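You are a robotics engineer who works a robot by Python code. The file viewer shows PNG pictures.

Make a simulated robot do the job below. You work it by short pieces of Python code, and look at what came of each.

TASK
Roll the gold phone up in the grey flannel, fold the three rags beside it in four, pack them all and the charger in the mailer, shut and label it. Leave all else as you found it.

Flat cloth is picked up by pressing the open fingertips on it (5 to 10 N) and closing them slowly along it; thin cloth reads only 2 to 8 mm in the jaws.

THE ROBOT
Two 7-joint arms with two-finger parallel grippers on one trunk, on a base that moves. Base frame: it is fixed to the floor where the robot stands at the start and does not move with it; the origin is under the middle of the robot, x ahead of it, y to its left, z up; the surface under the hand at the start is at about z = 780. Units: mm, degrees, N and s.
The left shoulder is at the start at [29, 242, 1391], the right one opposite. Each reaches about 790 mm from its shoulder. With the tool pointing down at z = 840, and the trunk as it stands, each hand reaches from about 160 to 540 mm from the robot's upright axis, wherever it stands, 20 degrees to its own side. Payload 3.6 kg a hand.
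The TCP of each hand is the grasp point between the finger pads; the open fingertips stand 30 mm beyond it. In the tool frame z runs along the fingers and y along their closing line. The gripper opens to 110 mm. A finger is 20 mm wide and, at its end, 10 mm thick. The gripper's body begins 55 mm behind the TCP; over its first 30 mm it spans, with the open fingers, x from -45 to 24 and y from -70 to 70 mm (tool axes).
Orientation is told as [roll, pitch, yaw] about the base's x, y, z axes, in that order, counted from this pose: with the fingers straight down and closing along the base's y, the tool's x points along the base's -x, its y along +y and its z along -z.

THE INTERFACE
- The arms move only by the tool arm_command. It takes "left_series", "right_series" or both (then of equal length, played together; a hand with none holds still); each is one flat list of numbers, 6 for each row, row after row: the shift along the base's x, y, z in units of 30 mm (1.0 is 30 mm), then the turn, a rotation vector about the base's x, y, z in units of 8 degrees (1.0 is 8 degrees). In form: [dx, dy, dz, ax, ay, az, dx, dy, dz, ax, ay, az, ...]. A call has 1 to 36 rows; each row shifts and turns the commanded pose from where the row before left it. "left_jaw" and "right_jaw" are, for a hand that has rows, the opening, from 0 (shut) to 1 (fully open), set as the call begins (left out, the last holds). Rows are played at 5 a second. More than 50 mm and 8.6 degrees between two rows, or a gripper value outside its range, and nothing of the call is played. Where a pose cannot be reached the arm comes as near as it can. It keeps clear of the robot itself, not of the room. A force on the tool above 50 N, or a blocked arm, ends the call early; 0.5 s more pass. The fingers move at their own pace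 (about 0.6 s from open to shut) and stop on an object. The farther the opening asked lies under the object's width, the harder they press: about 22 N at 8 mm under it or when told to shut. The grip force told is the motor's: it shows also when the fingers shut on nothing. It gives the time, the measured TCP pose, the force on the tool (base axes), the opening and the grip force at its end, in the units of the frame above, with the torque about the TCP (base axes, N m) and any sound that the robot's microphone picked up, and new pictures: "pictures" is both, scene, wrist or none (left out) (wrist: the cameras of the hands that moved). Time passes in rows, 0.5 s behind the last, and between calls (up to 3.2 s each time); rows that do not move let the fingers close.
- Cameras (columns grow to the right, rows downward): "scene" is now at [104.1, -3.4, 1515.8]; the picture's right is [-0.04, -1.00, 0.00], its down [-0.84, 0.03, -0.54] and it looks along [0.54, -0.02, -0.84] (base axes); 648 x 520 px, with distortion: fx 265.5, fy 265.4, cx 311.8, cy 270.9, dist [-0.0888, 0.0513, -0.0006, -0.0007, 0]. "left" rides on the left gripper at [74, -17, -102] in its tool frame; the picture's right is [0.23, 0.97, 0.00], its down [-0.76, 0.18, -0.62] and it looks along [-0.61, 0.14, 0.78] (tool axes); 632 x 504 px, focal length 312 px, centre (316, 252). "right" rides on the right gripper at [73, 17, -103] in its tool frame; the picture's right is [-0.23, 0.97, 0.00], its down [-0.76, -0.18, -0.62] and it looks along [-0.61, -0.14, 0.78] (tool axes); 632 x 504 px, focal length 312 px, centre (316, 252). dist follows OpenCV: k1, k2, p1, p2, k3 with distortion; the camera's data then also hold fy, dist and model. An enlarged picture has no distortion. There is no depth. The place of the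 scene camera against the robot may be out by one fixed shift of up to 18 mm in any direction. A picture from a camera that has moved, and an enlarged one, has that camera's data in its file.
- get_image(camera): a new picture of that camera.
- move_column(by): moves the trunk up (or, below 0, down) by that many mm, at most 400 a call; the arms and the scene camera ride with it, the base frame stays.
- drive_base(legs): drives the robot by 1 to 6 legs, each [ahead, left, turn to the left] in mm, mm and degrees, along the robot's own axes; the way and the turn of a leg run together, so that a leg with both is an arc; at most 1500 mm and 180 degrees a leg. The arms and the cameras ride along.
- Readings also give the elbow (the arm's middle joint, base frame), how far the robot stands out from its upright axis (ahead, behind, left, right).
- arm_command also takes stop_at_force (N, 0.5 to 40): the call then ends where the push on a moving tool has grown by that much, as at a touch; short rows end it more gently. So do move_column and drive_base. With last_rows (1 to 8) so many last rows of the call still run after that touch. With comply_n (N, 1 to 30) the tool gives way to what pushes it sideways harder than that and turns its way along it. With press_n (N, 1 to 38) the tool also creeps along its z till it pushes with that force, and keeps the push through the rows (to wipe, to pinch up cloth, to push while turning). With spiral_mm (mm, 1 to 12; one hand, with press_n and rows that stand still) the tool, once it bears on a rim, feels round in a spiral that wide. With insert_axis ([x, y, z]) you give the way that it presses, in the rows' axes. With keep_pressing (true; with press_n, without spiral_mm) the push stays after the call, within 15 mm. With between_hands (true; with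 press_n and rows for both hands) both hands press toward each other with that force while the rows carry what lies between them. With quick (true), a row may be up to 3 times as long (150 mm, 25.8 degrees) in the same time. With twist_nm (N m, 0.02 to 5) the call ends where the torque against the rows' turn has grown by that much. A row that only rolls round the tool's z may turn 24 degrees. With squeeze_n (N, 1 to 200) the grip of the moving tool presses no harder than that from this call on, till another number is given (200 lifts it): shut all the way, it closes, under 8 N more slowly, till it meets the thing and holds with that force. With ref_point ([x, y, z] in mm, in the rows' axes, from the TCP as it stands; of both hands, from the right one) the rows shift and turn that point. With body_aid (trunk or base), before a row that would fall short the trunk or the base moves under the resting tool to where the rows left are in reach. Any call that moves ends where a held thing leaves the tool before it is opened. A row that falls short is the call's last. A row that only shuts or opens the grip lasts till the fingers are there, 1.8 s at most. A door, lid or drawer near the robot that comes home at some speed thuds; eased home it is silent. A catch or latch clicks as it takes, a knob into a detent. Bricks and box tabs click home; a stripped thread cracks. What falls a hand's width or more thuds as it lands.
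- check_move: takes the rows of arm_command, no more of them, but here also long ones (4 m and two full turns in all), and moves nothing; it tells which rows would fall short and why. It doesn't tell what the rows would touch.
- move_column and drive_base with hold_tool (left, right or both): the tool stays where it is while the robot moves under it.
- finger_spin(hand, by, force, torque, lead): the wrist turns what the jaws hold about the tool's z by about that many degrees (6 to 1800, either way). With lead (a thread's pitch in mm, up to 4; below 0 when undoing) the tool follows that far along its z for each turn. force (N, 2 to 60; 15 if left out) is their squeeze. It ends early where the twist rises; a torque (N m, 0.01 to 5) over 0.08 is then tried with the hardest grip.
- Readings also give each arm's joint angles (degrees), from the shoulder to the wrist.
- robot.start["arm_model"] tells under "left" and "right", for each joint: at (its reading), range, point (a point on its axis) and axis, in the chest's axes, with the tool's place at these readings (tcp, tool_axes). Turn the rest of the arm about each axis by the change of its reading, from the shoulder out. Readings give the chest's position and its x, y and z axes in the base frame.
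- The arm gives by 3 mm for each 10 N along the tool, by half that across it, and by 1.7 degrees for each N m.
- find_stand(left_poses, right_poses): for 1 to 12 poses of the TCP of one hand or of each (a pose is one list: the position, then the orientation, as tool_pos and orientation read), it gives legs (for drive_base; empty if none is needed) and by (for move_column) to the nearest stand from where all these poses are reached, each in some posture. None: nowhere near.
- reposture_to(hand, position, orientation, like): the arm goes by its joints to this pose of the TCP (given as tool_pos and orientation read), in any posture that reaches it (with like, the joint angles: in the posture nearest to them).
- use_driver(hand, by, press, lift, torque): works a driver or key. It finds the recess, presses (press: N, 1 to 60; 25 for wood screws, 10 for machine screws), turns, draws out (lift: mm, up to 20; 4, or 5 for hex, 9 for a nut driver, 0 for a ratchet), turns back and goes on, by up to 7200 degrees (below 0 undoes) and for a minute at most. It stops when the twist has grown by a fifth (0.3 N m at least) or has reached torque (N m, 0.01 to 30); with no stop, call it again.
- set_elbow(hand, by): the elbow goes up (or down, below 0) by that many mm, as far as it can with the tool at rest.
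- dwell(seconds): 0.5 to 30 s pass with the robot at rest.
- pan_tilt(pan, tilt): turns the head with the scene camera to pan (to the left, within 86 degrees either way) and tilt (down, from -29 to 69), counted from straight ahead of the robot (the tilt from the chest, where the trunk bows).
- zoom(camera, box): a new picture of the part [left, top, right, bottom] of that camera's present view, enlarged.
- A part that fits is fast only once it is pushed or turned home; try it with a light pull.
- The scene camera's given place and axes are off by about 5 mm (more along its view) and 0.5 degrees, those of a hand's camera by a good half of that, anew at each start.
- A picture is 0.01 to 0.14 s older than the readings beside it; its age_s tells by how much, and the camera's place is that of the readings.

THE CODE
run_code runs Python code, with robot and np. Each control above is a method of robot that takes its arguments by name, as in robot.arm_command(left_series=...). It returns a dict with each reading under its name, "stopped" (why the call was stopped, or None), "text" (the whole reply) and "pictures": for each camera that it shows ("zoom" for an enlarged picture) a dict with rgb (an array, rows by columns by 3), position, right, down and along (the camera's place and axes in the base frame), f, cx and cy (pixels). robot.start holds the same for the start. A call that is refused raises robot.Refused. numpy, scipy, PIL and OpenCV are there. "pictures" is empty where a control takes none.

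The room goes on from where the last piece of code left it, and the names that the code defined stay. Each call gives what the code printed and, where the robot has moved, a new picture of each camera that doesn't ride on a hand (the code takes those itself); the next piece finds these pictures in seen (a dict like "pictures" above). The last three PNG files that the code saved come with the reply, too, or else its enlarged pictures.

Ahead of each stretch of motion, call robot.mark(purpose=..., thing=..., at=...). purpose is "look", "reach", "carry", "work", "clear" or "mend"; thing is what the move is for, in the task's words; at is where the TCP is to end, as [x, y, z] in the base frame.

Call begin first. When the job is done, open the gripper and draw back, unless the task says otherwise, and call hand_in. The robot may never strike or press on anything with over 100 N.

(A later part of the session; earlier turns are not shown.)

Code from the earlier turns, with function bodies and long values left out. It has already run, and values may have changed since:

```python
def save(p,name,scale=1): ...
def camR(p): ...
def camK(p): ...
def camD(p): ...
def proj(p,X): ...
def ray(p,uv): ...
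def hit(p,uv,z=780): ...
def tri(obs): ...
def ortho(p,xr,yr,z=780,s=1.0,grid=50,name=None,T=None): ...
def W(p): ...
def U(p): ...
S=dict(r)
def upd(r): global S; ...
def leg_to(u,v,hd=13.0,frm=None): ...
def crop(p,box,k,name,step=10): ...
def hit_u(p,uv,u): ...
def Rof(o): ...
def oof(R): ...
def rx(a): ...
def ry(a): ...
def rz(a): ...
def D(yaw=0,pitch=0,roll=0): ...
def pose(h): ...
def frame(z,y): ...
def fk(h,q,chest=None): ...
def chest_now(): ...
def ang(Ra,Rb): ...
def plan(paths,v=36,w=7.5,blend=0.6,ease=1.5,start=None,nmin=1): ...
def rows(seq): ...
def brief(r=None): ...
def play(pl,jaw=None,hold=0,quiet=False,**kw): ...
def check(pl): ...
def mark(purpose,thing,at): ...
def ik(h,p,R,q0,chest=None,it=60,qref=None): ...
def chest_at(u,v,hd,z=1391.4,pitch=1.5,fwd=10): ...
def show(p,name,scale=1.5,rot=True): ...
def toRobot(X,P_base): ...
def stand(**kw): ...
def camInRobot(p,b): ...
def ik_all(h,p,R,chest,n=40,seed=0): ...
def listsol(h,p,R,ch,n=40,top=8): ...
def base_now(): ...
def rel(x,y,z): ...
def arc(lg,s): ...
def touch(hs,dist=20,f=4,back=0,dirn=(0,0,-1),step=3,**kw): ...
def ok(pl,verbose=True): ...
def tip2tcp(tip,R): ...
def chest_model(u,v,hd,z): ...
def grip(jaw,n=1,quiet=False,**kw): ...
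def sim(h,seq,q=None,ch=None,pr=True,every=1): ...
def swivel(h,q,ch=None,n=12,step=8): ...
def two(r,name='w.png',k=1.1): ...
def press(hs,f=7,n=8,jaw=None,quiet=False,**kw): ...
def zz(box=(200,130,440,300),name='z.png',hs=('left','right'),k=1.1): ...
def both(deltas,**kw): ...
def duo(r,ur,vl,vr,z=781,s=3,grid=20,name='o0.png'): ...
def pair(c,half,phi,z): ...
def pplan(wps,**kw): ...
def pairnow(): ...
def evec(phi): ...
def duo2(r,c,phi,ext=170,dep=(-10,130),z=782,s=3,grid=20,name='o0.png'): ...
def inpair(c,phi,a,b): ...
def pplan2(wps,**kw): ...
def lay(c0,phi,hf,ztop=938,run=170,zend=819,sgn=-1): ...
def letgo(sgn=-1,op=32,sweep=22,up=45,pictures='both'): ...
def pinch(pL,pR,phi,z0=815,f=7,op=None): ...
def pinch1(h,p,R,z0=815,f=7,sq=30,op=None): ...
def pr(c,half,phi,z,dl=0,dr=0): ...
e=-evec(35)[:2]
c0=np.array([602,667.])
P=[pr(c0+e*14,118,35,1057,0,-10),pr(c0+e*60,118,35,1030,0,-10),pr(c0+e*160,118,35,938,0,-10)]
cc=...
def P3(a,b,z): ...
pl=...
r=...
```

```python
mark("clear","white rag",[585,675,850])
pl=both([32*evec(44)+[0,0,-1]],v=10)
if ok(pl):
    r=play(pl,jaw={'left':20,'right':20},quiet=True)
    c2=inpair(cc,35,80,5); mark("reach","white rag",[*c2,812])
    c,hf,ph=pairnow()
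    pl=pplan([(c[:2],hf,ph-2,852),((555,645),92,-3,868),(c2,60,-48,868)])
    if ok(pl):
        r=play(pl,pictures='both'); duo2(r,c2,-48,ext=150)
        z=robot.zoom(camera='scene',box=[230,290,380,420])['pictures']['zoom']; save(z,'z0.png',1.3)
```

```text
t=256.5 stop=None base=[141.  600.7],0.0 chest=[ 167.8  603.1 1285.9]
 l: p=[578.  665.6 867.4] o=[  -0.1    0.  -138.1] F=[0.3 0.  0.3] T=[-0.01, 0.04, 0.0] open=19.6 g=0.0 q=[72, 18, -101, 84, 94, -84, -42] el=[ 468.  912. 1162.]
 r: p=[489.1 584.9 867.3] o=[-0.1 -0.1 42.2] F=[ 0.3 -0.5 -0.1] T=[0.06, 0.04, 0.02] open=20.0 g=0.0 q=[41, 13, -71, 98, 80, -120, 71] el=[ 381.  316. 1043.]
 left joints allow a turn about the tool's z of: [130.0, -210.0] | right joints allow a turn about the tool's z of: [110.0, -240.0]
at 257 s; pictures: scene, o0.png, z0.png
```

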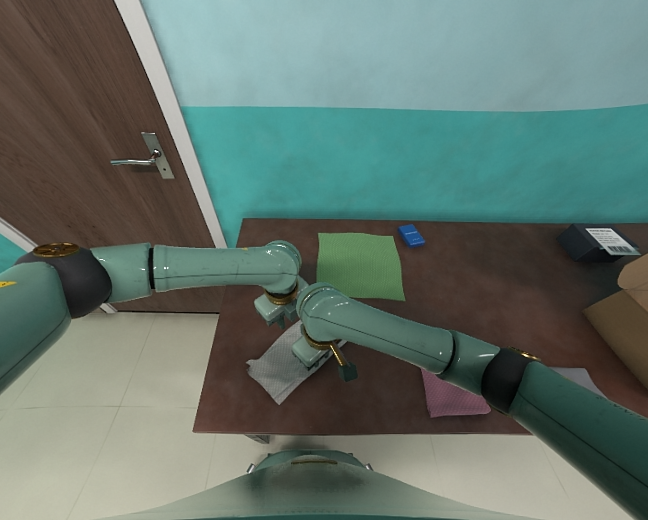

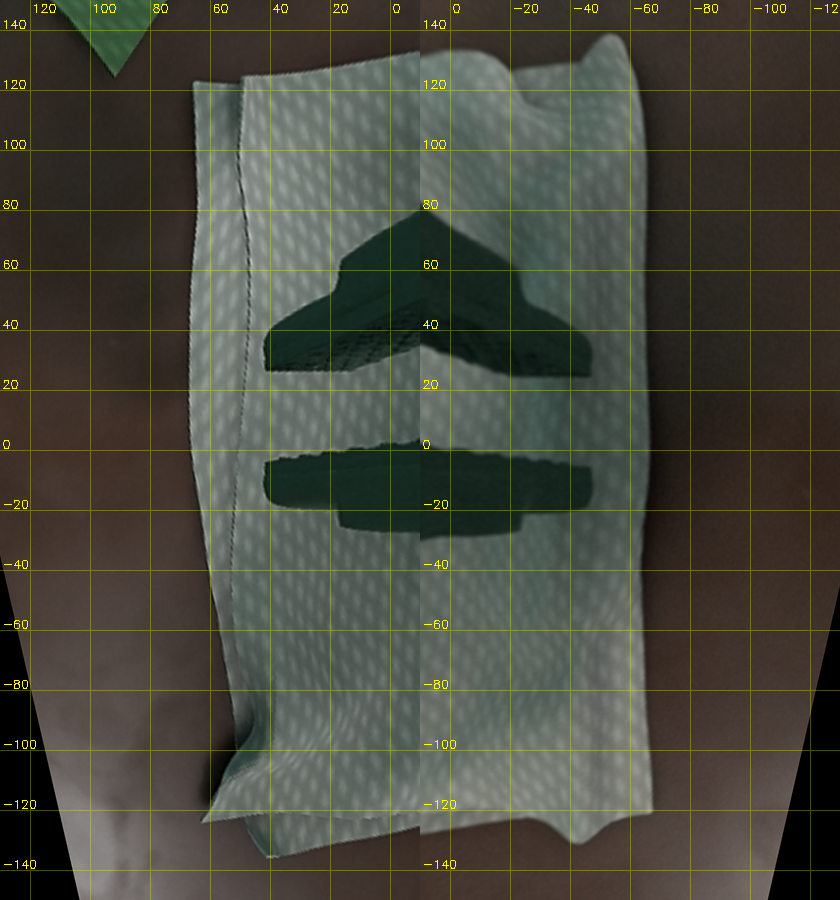

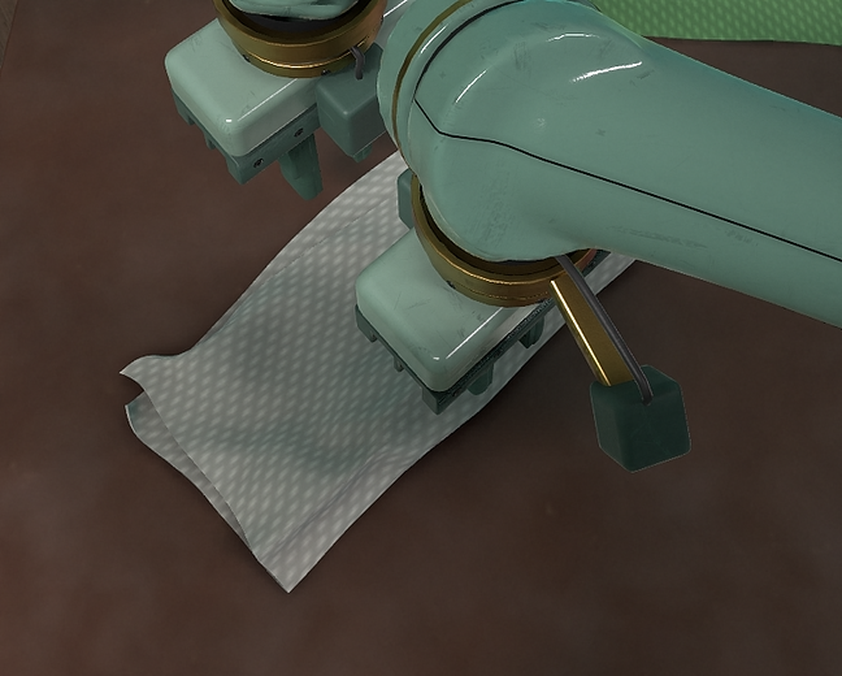

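```python
pL=inpair(c2,-48,-3,45); pR=inpair(c2,-48,3,-62)
r=pinch(pL,pR,-45,z0=816,f=9,op=46); zz((170,70,470,310),'z0.png')
mark("work","white rag, second fold",[392,610,819])
r=play(both([[0,0,36]],v=14),jaw={'left':0,'right':0},pictures='wrist'); zz((130,30,510,310),'z1.png')
```

```text
t=260.9 stop=None base=[141.  600.7],0.0 chest=[ 166.7  603.  1286.2]
 l: p=[565.3 657.  810.7] o=[   0.1   -0.2 -134.8] F=[-0.3 -0.7  8.5] T=[0.05, 0.08, 0.0] open=9.6 g=21.4 q=[65, 14, -102, 76, 87, -78, -42] el=[ 455.  893. 1128.]
 r: p=[489.5 582.  811.7] o=[ 0.  -0.2 45.2] F=[-0.5  0.2  8.9] T=[0.05, -0.01, 0.02] open=3.3 g=21.6 q=[38, 12, -72, 89, 70, -108, 57] el=[ 365.  322. 1030.]
 left_mean force: [-0.06, -0.7, 8.42] | right_mean force: [-0.5, 0.1, 9.02] | left joints allow a turn about the tool's z of: [130.0, -210.0] | right joints allow a turn about the tool's z of: [130.0, -230.0]
t=262.3 stop=None base=[141.  600.7],0.0 chest=[ 168.1  602.9 1286.1]
 l: p=[564.8 657.9 843. ] o=[   0.    -0.2 -134.8] F=[0.3 0.  0. ] T=[-0.0, 0.03, 0.0] open=9.2 g=20.8 q=[68, 16, -101, 82, 90, -82, -38] el=[ 462.  904. 1145.]
 r: p=[490.2 581.2 845.2] o=[ 0.   0.1 45.1] F=[-0.1  0.  -0.1] T=[-0.01, 0.0, 0.01] open=3.3 g=22.2 q=[40, 13, -71, 95, 76, -116, 63] el=[ 374.  316. 1038.]
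 left joints allow a turn about the tool's z of: [130.0, -210.0] | right joints allow a turn about the tool's z of: [120.0, -240.0]
at 262 s; pictures: scene, z0.png, z1.png
```

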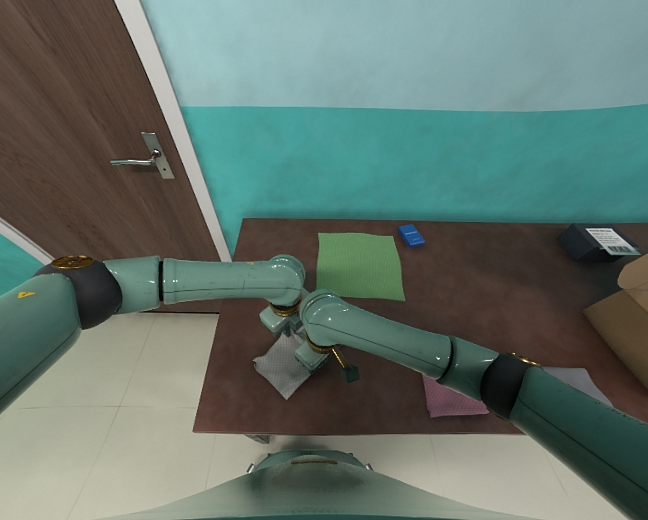

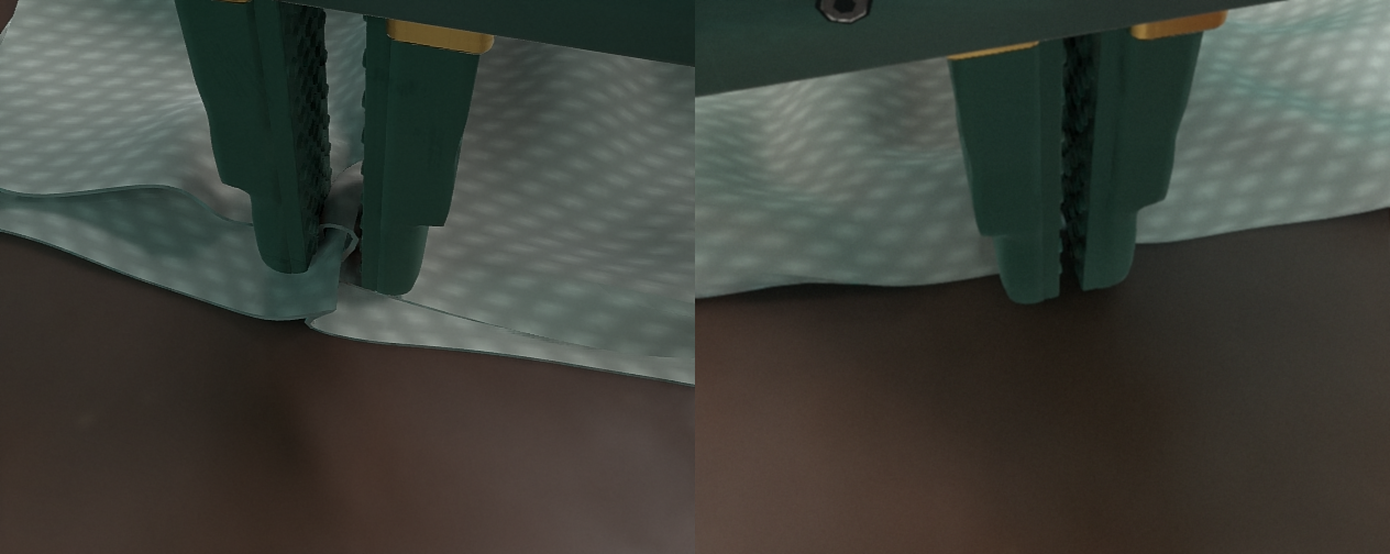

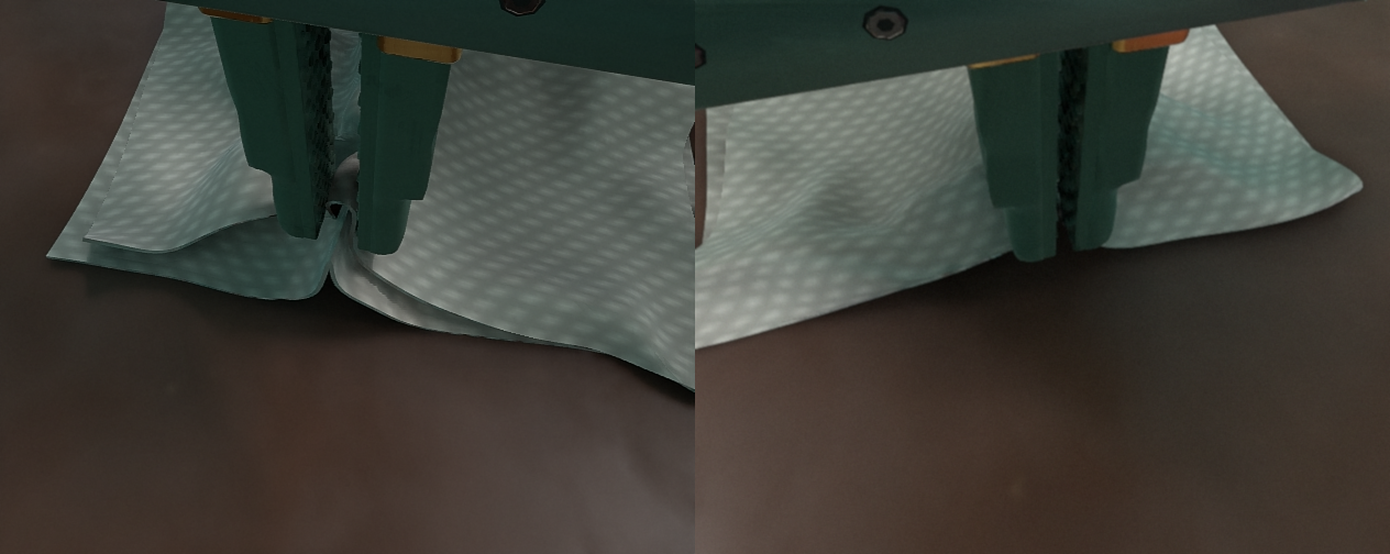

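```python
c,hf,ph=pairnow(); print(c,hf,ph)
up=pplan2([(c[:2]+[3,0],hf+.3,ph+5,893),((562,618),hf+.3,0,938)],v=24,w=6)
if ok(up):
    r=play(up,jaw={'left':0,'right':0},pictures='both'); zz((150,0,490,270),'z1.png')
    z=robot.zoom(camera='scene',box=[250,280,370,380])['pictures']['zoom']; save(z,'z0.png',1.2)
```

```text
[527.5 619.6 844.1] 53.482263415079935 -44.19341611465878
t=264.9 stop=None base=[141.  600.7],0.0 chest=[ 168.1  603.  1286.4]
 l: p=[562.5 671.2 937.8] o=[  0.2   0.2 -89.8] F=[ 0.4  0.  -0.1] T=[0.01, 0.06, -0.01] open=9.2 g=20.9 q=[81, 22, -102, 97, 101, -90, 15] el=[ 479.  935. 1210.]
 r: p=[561.1 564.7 937.7] o=[-0.1  0.  89.8] F=[-0.1  0.   0. ] T=[-0.0, -0.01, -0.02] open=3.3 g=21.6 q=[53, 14, -66, 94, 95, -127, 22] el=[ 426.  311. 1089.]
 left joints allow a turn about the tool's z of: [190.0, -150.0] | right joints allow a turn about the tool's z of: [150.0, -190.0]
at 265 s; pictures: scene, z1.png, z0.png
```

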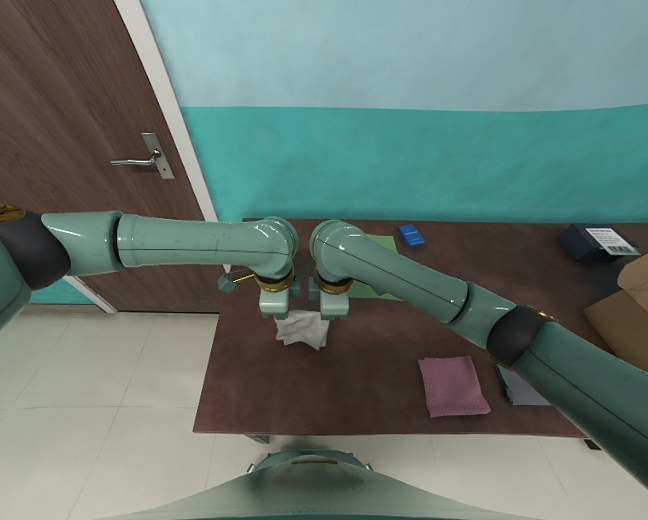

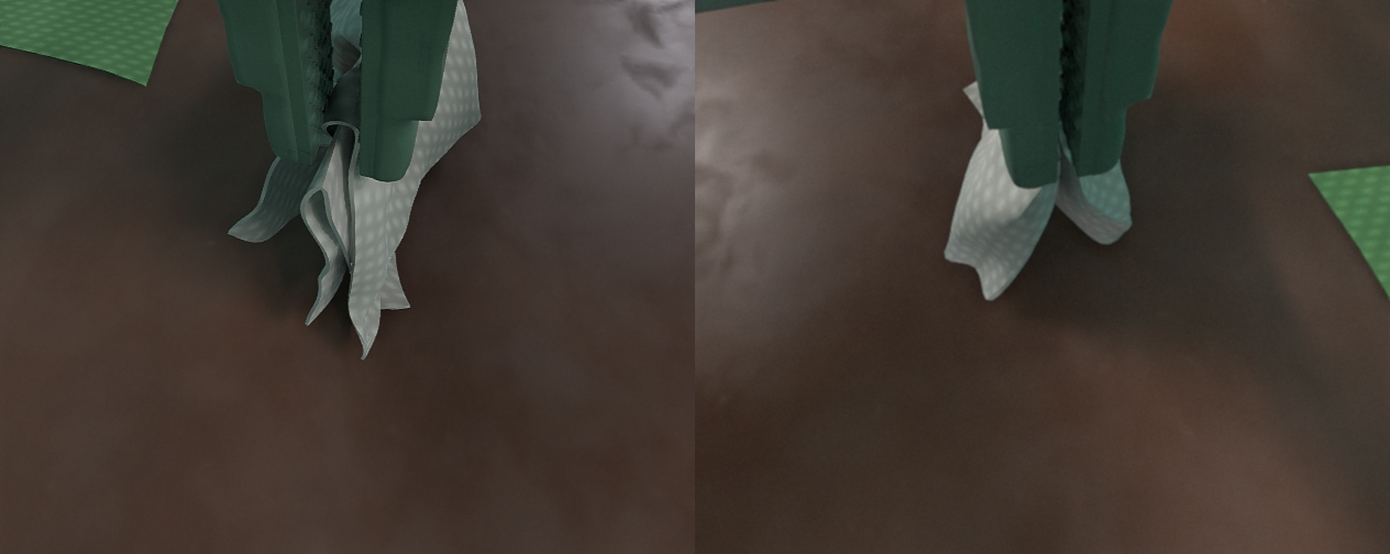

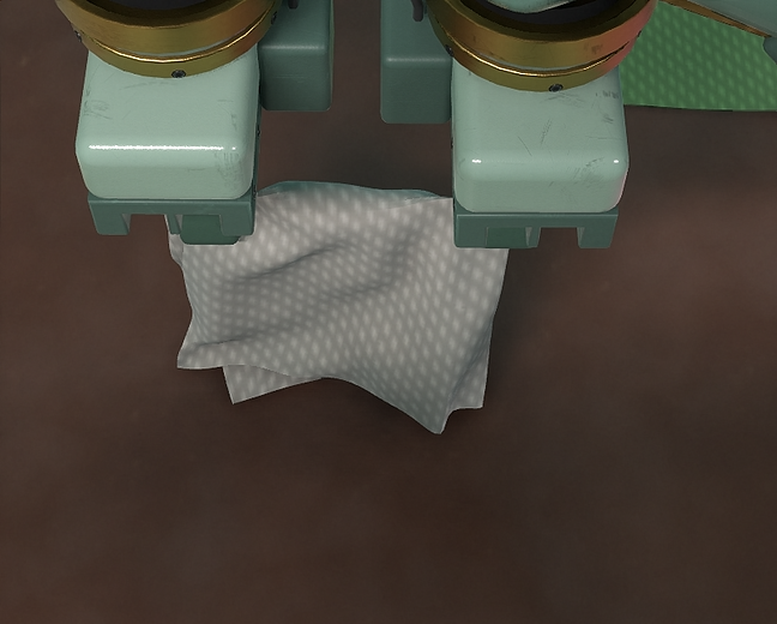

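```python
c,hf,ph=pairnow()
dn=lay(c,0,hf,run=165,zend=821)
sim('left',dn['left'],every=6); sim('right',dn['right'],every=6)
if ok(dn):
    r=play(dn,quiet=True)
    mark("clear","white rag",[370,618,864])
    r=letgo(op=26,sweep=26); two(r)
```

```text
[558. 671. 933.] [  80.   22. -102.   97.  100.  -89.   15.] 0 el [ 477.  936. 1206.]
[460. 671. 875.] [  72.   24. -109.  111.   85.  -87.   31.] 0 el [ 460.  943. 1164.]
[397. 671. 821.] [  63.   22. -114.  112.   72.  -85.   38.] 0 el [ 438.  936. 1120.]
[557. 565. 933.] [  52.   14.  -66.   94.   94. -126.   21.] 0 el [ 423.  311. 1086.]
[460. 565. 875.] [  40.   18.  -73.  107.   82. -123.   28.] 0 el [ 372.  290. 1043.]
[397. 565. 821.] [  31.   20.  -78.  108.   68. -115.   27.] 0 el [ 328.  284. 1017.]
t=269.7 stop=None base=[141.  600.7],0.0 chest=[ 168.1  602.8 1286.3]
 l: p=[366.4 671.4 866.5] o=[ -0.2  -0.2 -90.1] F=[ 0.4 -0.1  0.2] T=[0.02, 0.04, 0.01] open=26.3 g=0.1 q=[66, 23, -114, 123, 76, -93, 49] el=[ 447.  940. 1135.]
 r: p=[367.4 563.9 865.1] o=[ 0.1 -0.2 90.1] F=[-0.1  0.1  0.1] T=[-0.02, 0.0, 0.01] open=26.3 g=0.1 q=[31, 20, -79, 119, 77, -128, 41] el=[ 327.  280. 1018.]
 left joints allow a turn about the tool's z of: [230.0, -130.0] | right joints allow a turn about the tool's z of: [160.0, -220.0]
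at 270 s; pictures: scene, w.png
```

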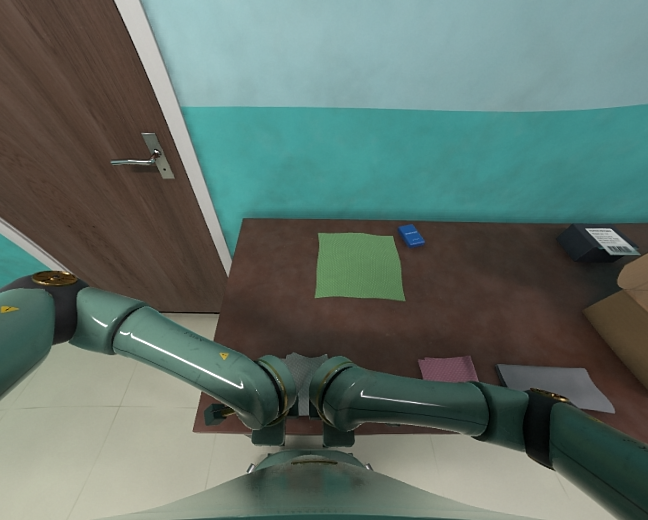

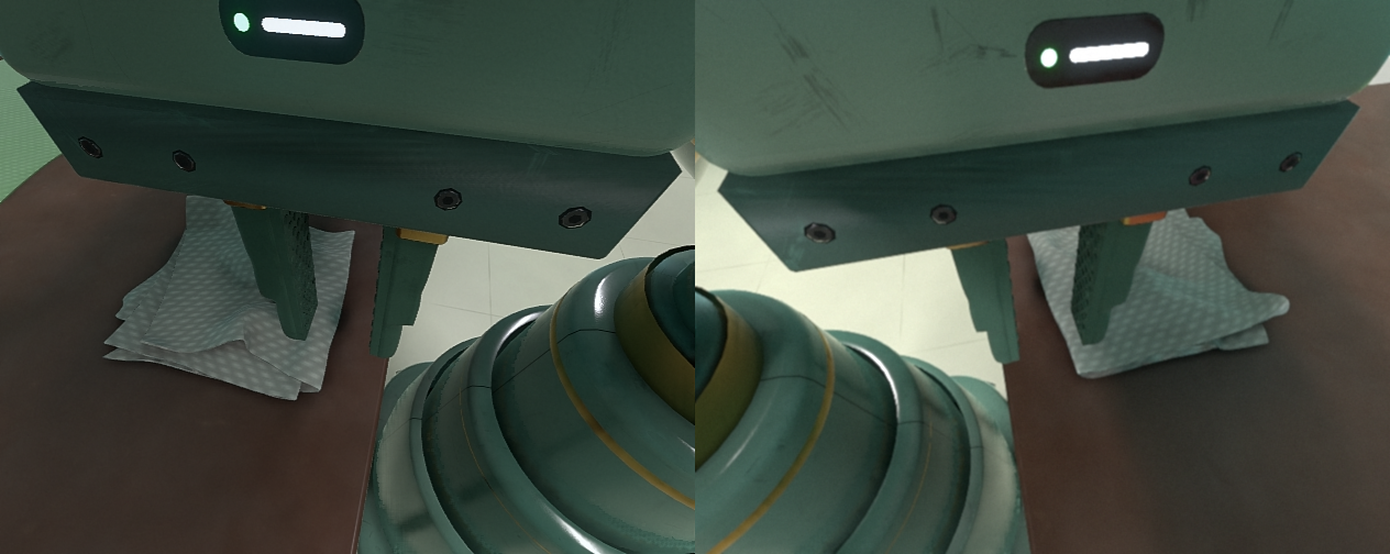

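```python
mark("reach","green rag",[813,450,812])
r=upd(robot.drive_base(legs=[leg_to(188,452,13)])); brief(r)
pl=pplan([((560,452),95,0,930),((730,450),118,-3,1000)])
sim('left',pl['left'],every=4); sim('right',pl['right'],every=4)
if ok(pl):
    r=play(pl,jaw={'left':36,'right':36},quiet=True)
    r=upd(robot.move_column(by=-130)); brief(r)
    pl=pplan([((813,450),118,-3,865)])
    print(check(pplan([((813,450),118,-3,865),((813,450),118,-3,808)])))
    if ok(pl):
        r=play(pl,pictures='both'); duo2(r,(813,450),-3,ext=150,dep=(30,170))
```

```text
t=271.4 stop=None base=[191.1 445.9],-0.2 chest=[ 215.2  447.  1285.9]
 l: p=[413.3 515.8 866.1] o=[ -0.2  -0.1 -90. ] F=[ 0.4 -0.2  0.4] T=[0.01, 0.04, 0.0] open=26.3 g=0.0 q=[66, 23, -114, 123, 76, -93, 49] el=[ 492.  784. 1135.]
 r: p=[414.4 408.5 865.5] o=[ 0.2 -0.2 90.2] F=[ 0.2 -0.3 -0.3] T=[0.02, 0.05, 0.01] open=26.3 g=0.1 q=[31, 20, -79, 119, 77, -128, 41] el=[ 375.  125. 1018.]
[423. 518. 870.] [  67.   23. -114.  123.   78.  -93.   47.] 0 el [ 495.  787. 1141.]
[540. 543. 921.] [  78.   29. -106.  113.   93.  -89.   25.] 0 el [ 508.  817. 1199.]
[666. 560. 972.] [ 84.  26. -99.  90. 108. -92.   1.] 0 el [ 522.  801. 1231.]
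[ 736.  568. 1000.] [ 86.  20. -95.  70. 115. -96. -13.] 0 el [ 535.  769. 1241.]
[424. 405. 870.] [  32.   21.  -78.  119.   79. -129.   40.] 0 el [ 380.  121. 1020.]
[540. 364. 921.] [  44.   25.  -66.  112.   94. -129.   29.] 0 el [ 432.  100. 1066.]
[659. 342. 972.] [  56.   20.  -58.   91.  101. -131.   15.] 0 el [ 480.  120. 1110.]
[ 724.  332. 1000.] [  63.   15.  -54.   74.  100. -131.    5.] 0 el [ 506.  149. 1139.]
t=276.4 stop=None base=[190.9 446.5],-0.2 chest=[ 250.9  448.5 1156.4]
 l: p=[735.4 569.8 871.4] o=[ -0.1  -0.2 -93. ] F=[0.1 0.2 0.2] T=[-0.02, 0.01, 0.01] open=36.3 g=0.1 q=[86, 25, -85, 83, 111, -105, -2] el=[ 557.  797. 1082.]
 r: p=[722.9 333.7 870.8] o=[-0.3  0.  87.2] F=[-0.4  0.2  0. ] T=[-0.02, -0.04, 0.01] open=36.3 g=0.1 q=[78, 24, -74, 86, 108, -116, 10] el=[ 547.  104. 1049.]
every row is in reach
t=278.4 stop=None base=[190.9 446.5],-0.2 chest=[ 251.6  448.6 1156.4]
 l: p=[819.8 566.9 864. ] o=[ -0.1  -0.1 -93. ] F=[ 0.3 -0.1  0. ] T=[0.01, 0.04, -0.01] open=36.3 g=0.0 q=[86, 11, -80, 49, 108, -104, -23] el=[ 575.  720. 1082.]
 r: p=[807.7 331.8 864.6] o=[ 0.4  0.  86.8] F=[-0.4  0.1 -0.2] T=[-0.01, -0.05, 0.0] open=36.3 g=0.2 q=[81, 12, -70, 54, 102, -112, -11] el=[ 568.  172. 1060.]
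 left joints allow a turn about the tool's z of: [150.0, -200.0] | right joints allow a turn about the tool's z of: [190.0, -160.0]
at 278 s; pictures: scene, o0.png
```

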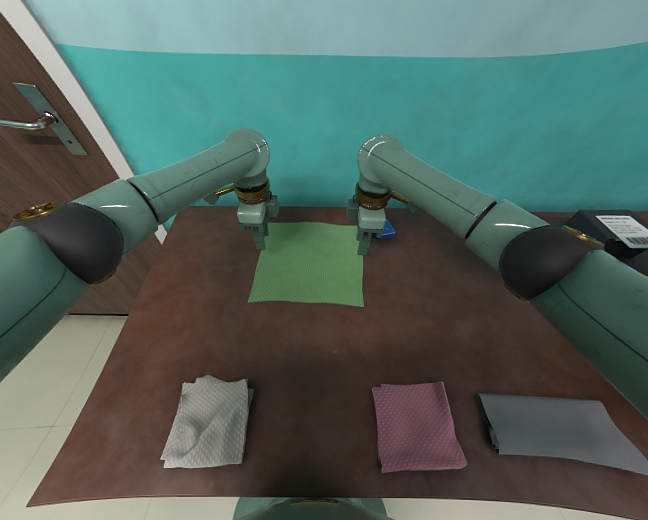

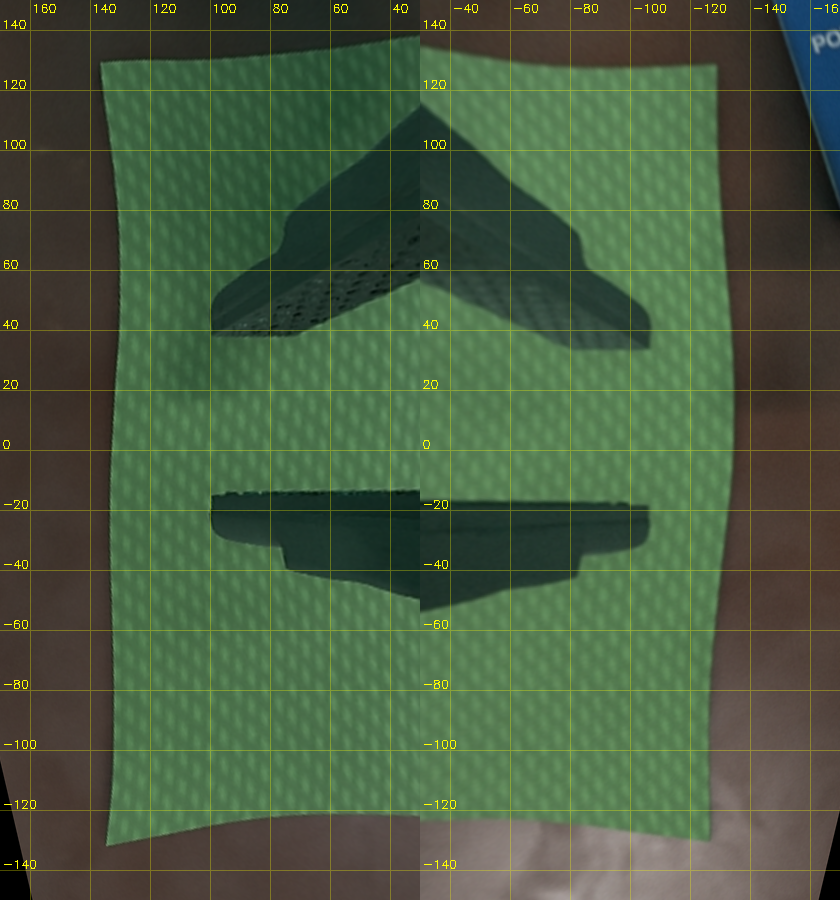

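```python
pL=inpair((813,450),-3,2.5,119); pR=inpair((813,450),-3,5.5,-120)
r=pinch(pL,pR,-2.3); zz((170,70,470,310),'z0.png')
if r and 1.5<S['left_opening']<11 and 1.5<S['right_opening']<11:
    c,hf,ph=pairnow(); mark("work","green rag, first fold",[604,428,817])
    up=pplan2([((808,456),hf+.5,2,865),((735,520),hf+1,35,942)],v=26,w=5)
    if ok(up):
        r=play(up,jaw={'left':0,'right':0},pictures='both'); two(r)
```

```text
t=286.0 stop=None base=[190.9 446.5],-0.2 chest=[ 250.6  448.5 1156.6]
 l: p=[821.2 568.4 810.8] o=[  0.1   0.2 -92.1] F=[ 0.6 -0.2  7.2] T=[0.07, 0.01, 0.0] open=2.2 g=21.9 q=[81, 7, -80, 40, 101, -97, -30] el=[ 569.  699. 1057.]
 r: p=[811.7 331.  812.5] o=[-0.4 -0.2 87.7] F=[1.1 0.6 6.8] T=[0.03, -0.04, 0.02] open=3.0 g=5.0 q=[77, 8, -70, 46, 94, -103, -21] el=[ 561.  188. 1039.]
 left_mean force: [0.51, -0.09, 7.23] | right_mean force: [0.88, 0.75, 6.88] | left joints allow a turn about the tool's z of: [140.0, -200.0] | right joints allow a turn about the tool's z of: [190.0, -150.0]
t=288.7 stop=None base=[190.9 446.5],-0.2 chest=[ 251.8  448.7 1156.4]
 l: p=[666.4 618.4 939.4] o=[  0.4   0.1 -55.3] F=[ 1.1 -1.3 -0.1] T=[-0.04, -0.0, -0.02] open=2.2 g=21.7 q=[96, 41, -89, 108, 121, -109, 47] el=[ 525.  871. 1134.]
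 r: p=[804.2 421.6 937.9] o=[  0.3   0.1 125.1] F=[-1.1  1.2 -0.2] T=[0.08, 0.03, 0.0] open=3.0 g=5.0 q=[88, -2, -66, 45, 106, -122, -40] el=[ 577.  245. 1100.]
 left joints allow a turn about the tool's z of: [250.0, -150.0] | right joints allow a turn about the tool's z of: [220.0, -130.0]
at 289 s; pictures: scene, z0.png, w.png
```

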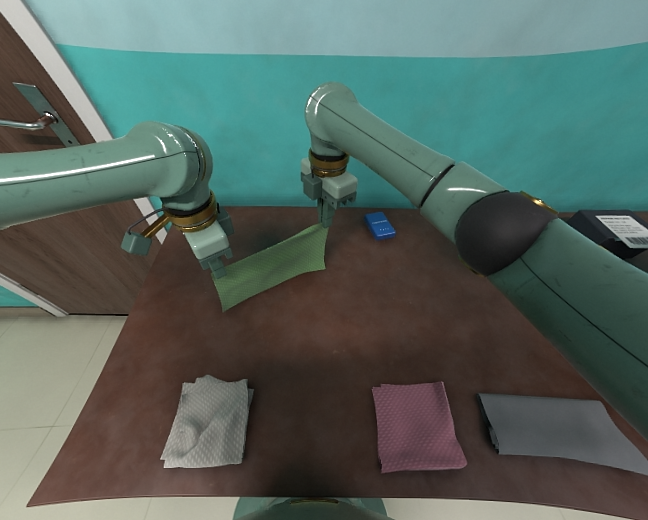

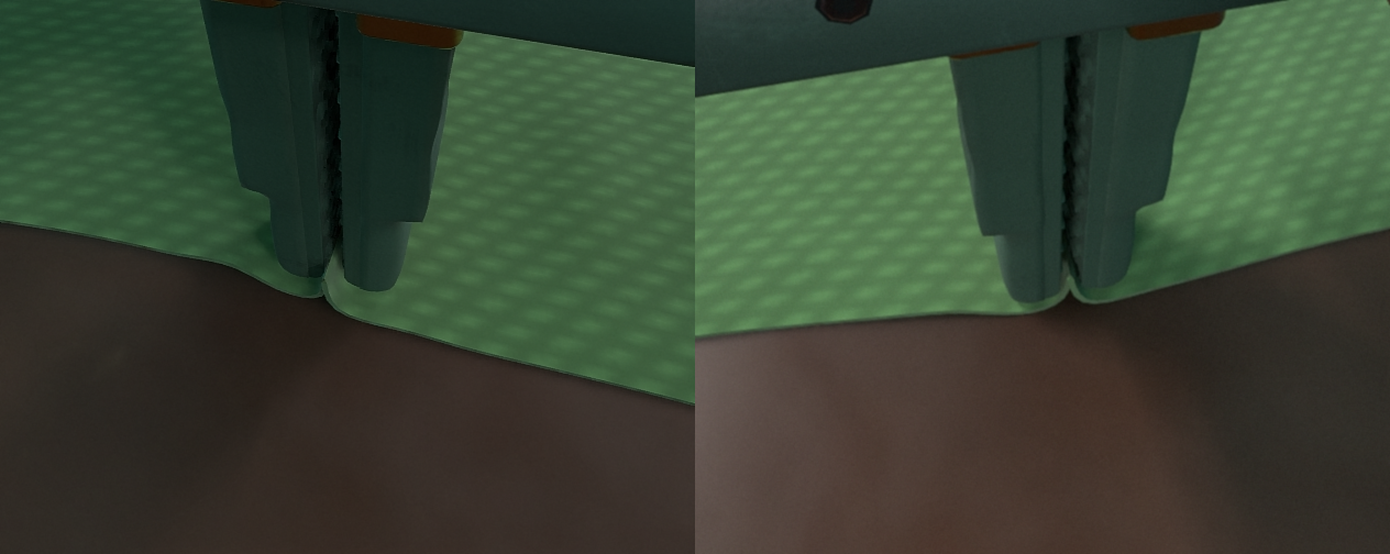

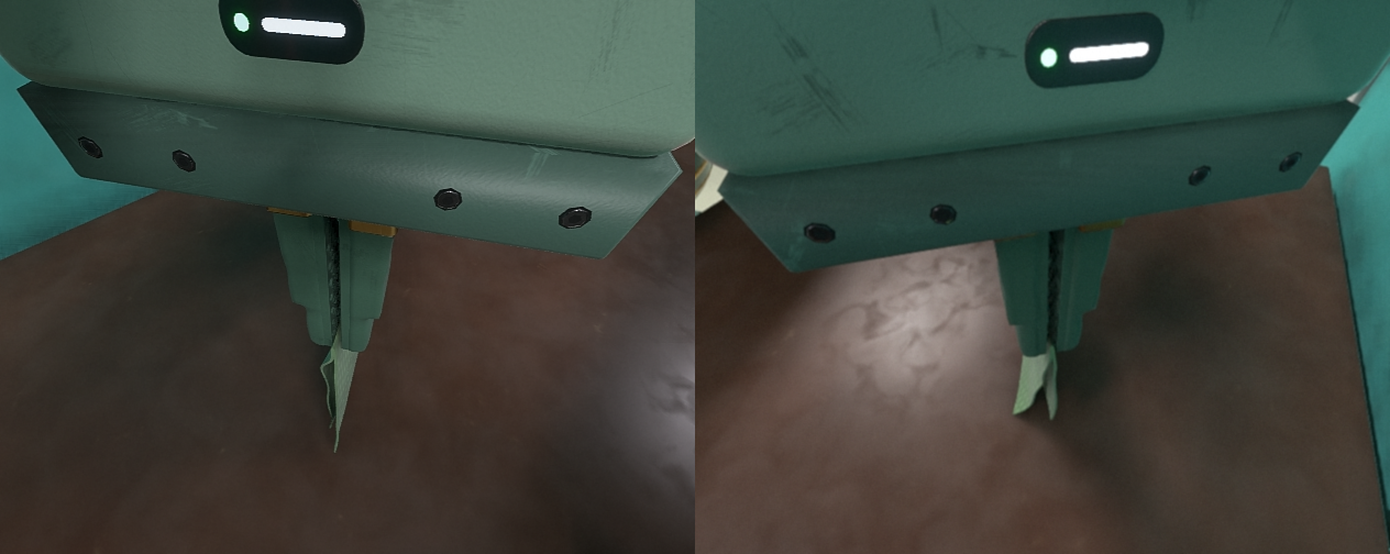

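```python
c,hf,ph=pairnow()
dn=pplan2([((719,509),hf-.5,35,924),((690,488),hf-1,35,903),((602,427),hf-1,35,816)],v=22,w=5,blend=0.4)
if ok(dn):
    r=play(dn,quiet=True)
    mark("clear","green rag",[574,408,817])
    r=play(both([-34*evec(35)],v=10),jaw={'left':20,'right':20},quiet=True)
    c2=np.array([644,460.]); mark("reach","green rag",[*c2,812])
    c=pairnow()[0]
    pl=pplan([(c[:2],hf,33,852),((612,435),95,-10,868),(c2,58,-55,865)])
    if ok(pl):
        r=play(pl,pictures='both'); duo2(r,c2,-55,ext=150)
```

```text
t=297.9 stop=None base=[190.9 446.5],-0.2 chest=[ 251.6  448.6 1156.9]
 l: p=[692.4 493.4 864.8] o=[  -0.2   -0.1 -144.8] F=[ 0.3 -0.1  0.2] T=[-0.01, 0.02, 0.0] open=20.4 g=0.1 q=[81, 17, -82, 87, 108, -112, -40] el=[ 562.  752. 1057.]
 r: p=[596.6 426.5 864.5] o=[-0.1  0.  35. ] F=[-0.4 -0.2  0.1] T=[0.04, -0.04, 0.02] open=20.0 g=0.0 q=[83, 18, -89, 107, 108, -110, 89] el=[ 562.  139. 1062.]
 left joints allow a turn about the tool's z of: [140.0, -220.0] | right joints allow a turn about the tool's z of: [90.0, -280.0]
at 298 s; pictures: scene, o0.png
```

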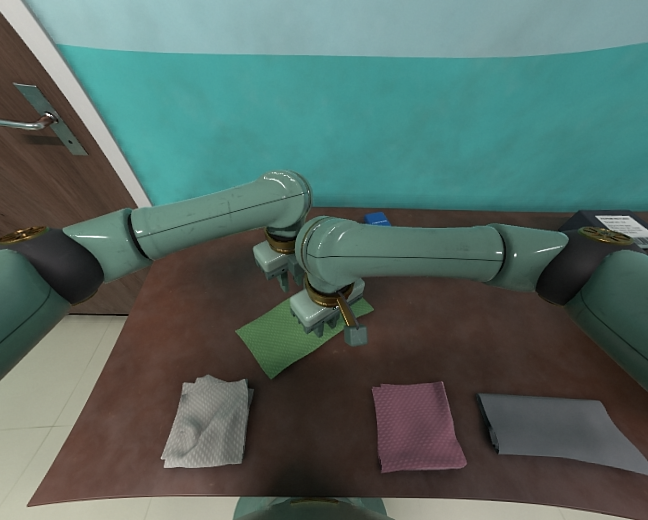

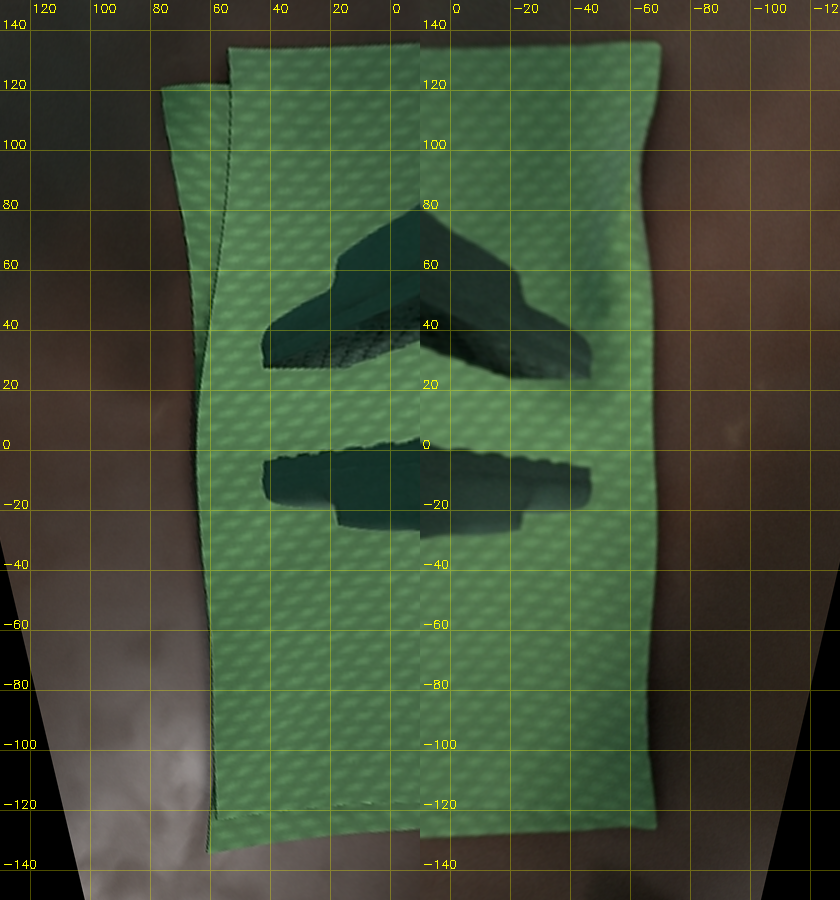

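```python
pL=inpair(c2,-55,-2,47); pR=inpair(c2,-55,4,-60)
r=pinch(pL,pR,-52,z0=816,f=9,op=46); zz((170,70,470,310),'z0.png')
mark("work","green rag, second fold",[535,445,819])
r=play(both([[0,0,38]],v=14),jaw={'left':0,'right':0},pictures='wrist'); zz((110,20,530,310),'z1.png')
```

```text
t=305.5 stop=None base=[190.9 446.5],-0.2 chest=[ 250.6  449.  1156.2]
 l: p=[680.3 488.1 810.2] o=[   0.1    0.4 -142.1] F=[-1.8  0.7 10.1] T=[0.07, 0.05, 0.01] open=10.4 g=20.8 q=[75, 16, -83, 86, 99, -106, -40] el=[ 552.  746. 1024.]
 r: p=[596.6 422.4 812.4] o=[ 0.2 -0.5 37.9] F=[1.7 0.7 7.7] T=[0.09, -0.07, 0.01] open=6.3 g=4.0 q=[75, 18, -89, 104, 99, -107, 81] el=[ 547.  137. 1022.]
 left_mean force: [-1.72, -0.04, 8.98] | right_mean force: [1.34, 1.18, 8.34] | left joints allow a turn about the tool's z of: [130.0, -240.0] | right joints allow a turn about the tool's z of: [90.0, -250.0]
t=306.9 stop=None base=[190.9 446.5],-0.2 chest=[ 252.   448.6 1156. ]
 l: p=[680.5 488.2 845. ] o=[   0.1    0.2 -142.1] F=[-0.  -0.1 -0.1] T=[0.01, 0.03, -0.01] open=10.0 g=21.1 q=[79, 17, -83, 89, 105, -110, -36] el=[ 559.  751. 1045.]
 r: p=[596.3 422.1 846.6] o=[-0.1  0.  37.8] F=[ 0.2 -0.3 -0.4] T=[0.06, 0.03, 0.01] open=1.9 g=21.8 q=[80, 18, -89, 106, 105, -110, 85] el=[ 557.  136. 1047.]
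 left joints allow a turn about the tool's z of: [140.0, -240.0] | right joints allow a turn about the tool's z of: [90.0, -270.0]
at 307 s; pictures: scene, z0.png, z1.png
```

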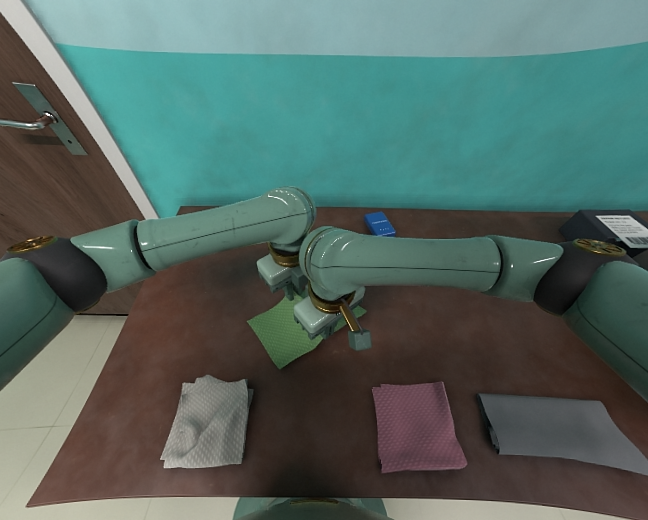

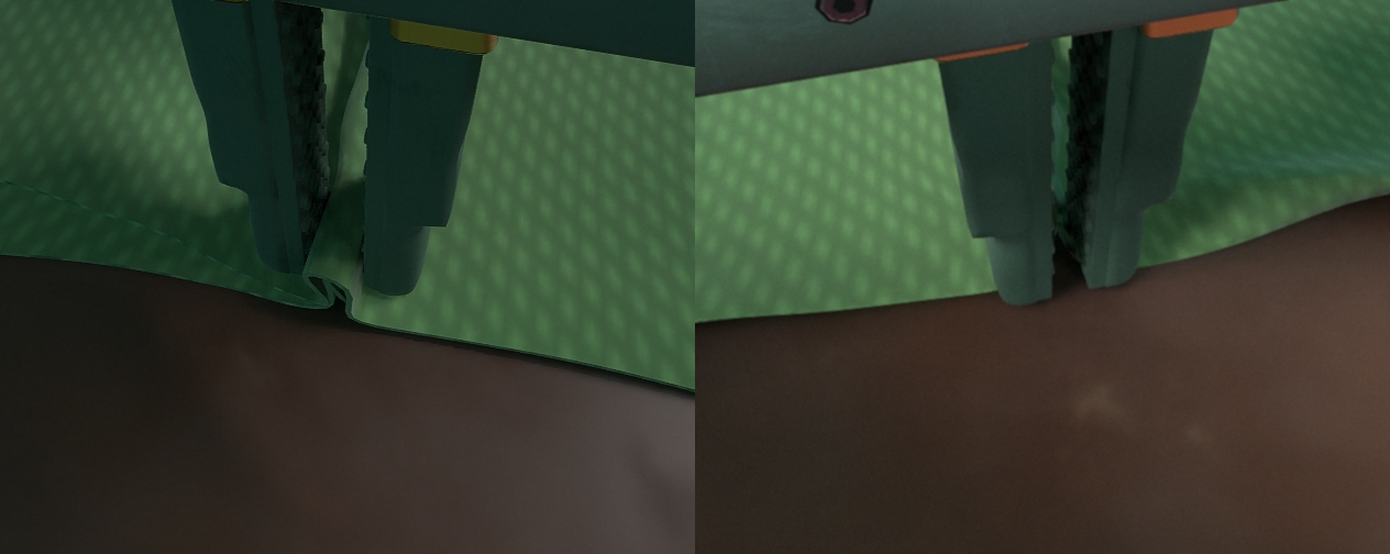

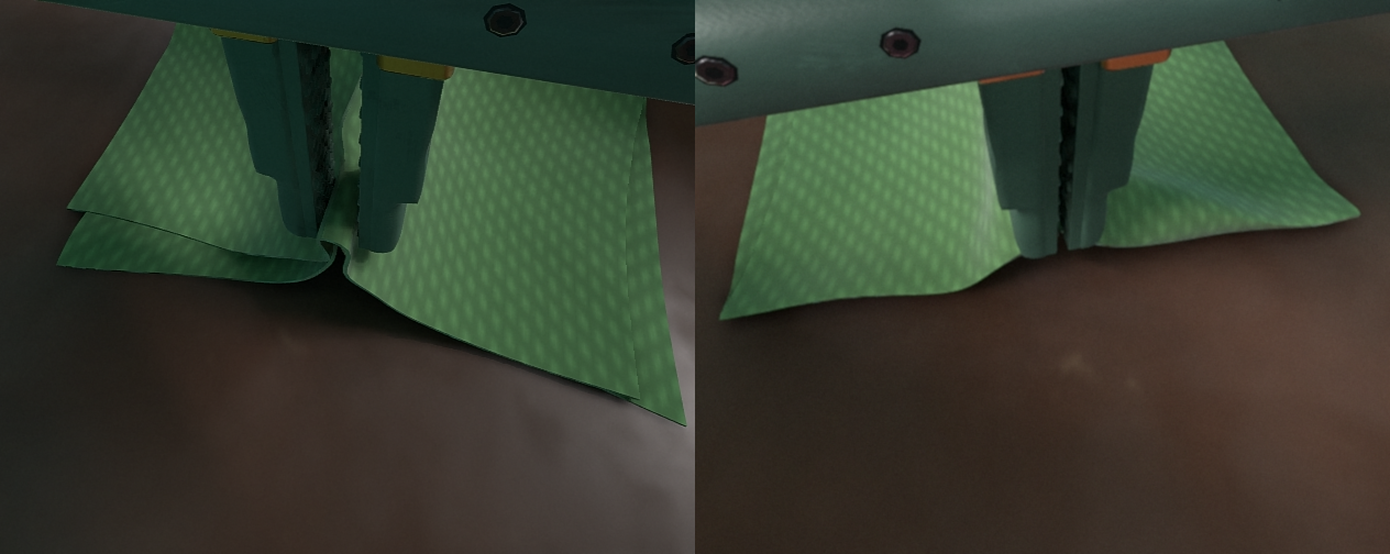

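```python
duo2(r,c2,-55,ext=150,name='o0.png')
r=play(both([[0,0,30]],v=14),pictures='wrist'); zz((110,20,530,310),'z1.png'); duo2(r,c2,-55,ext=150,name='o1.png')
```

```text
t=308.1 stop=None base=[190.9 446.5],-0.2 chest=[ 252.   448.7 1156. ]
 l: p=[680.8 488.5 874.1] o=[   0.1    0.2 -142. ] F=[-0.3 -0.1 -0.1] T=[0.01, -0.02, -0.01] open=10.0 g=20.5 q=[83, 17, -83, 90, 110, -112, -33] el=[ 565.  754. 1064.]
 r: p=[597.2 422.6 876.1] o=[ 0.   0.  37.8] F=[ 0.2 -0.  -0.1] T=[0.01, 0.02, 0.0] open=1.9 g=22.0 q=[84, 18, -89, 108, 110, -111, 87] el=[ 564.  135. 1070.]
 left joints allow a turn about the tool's z of: [150.0, -240.0] | right joints allow a turn about the tool's z of: [90.0, -280.0]
at 308 s; pictures: scene, o0.png, z1.png, o1.png
```

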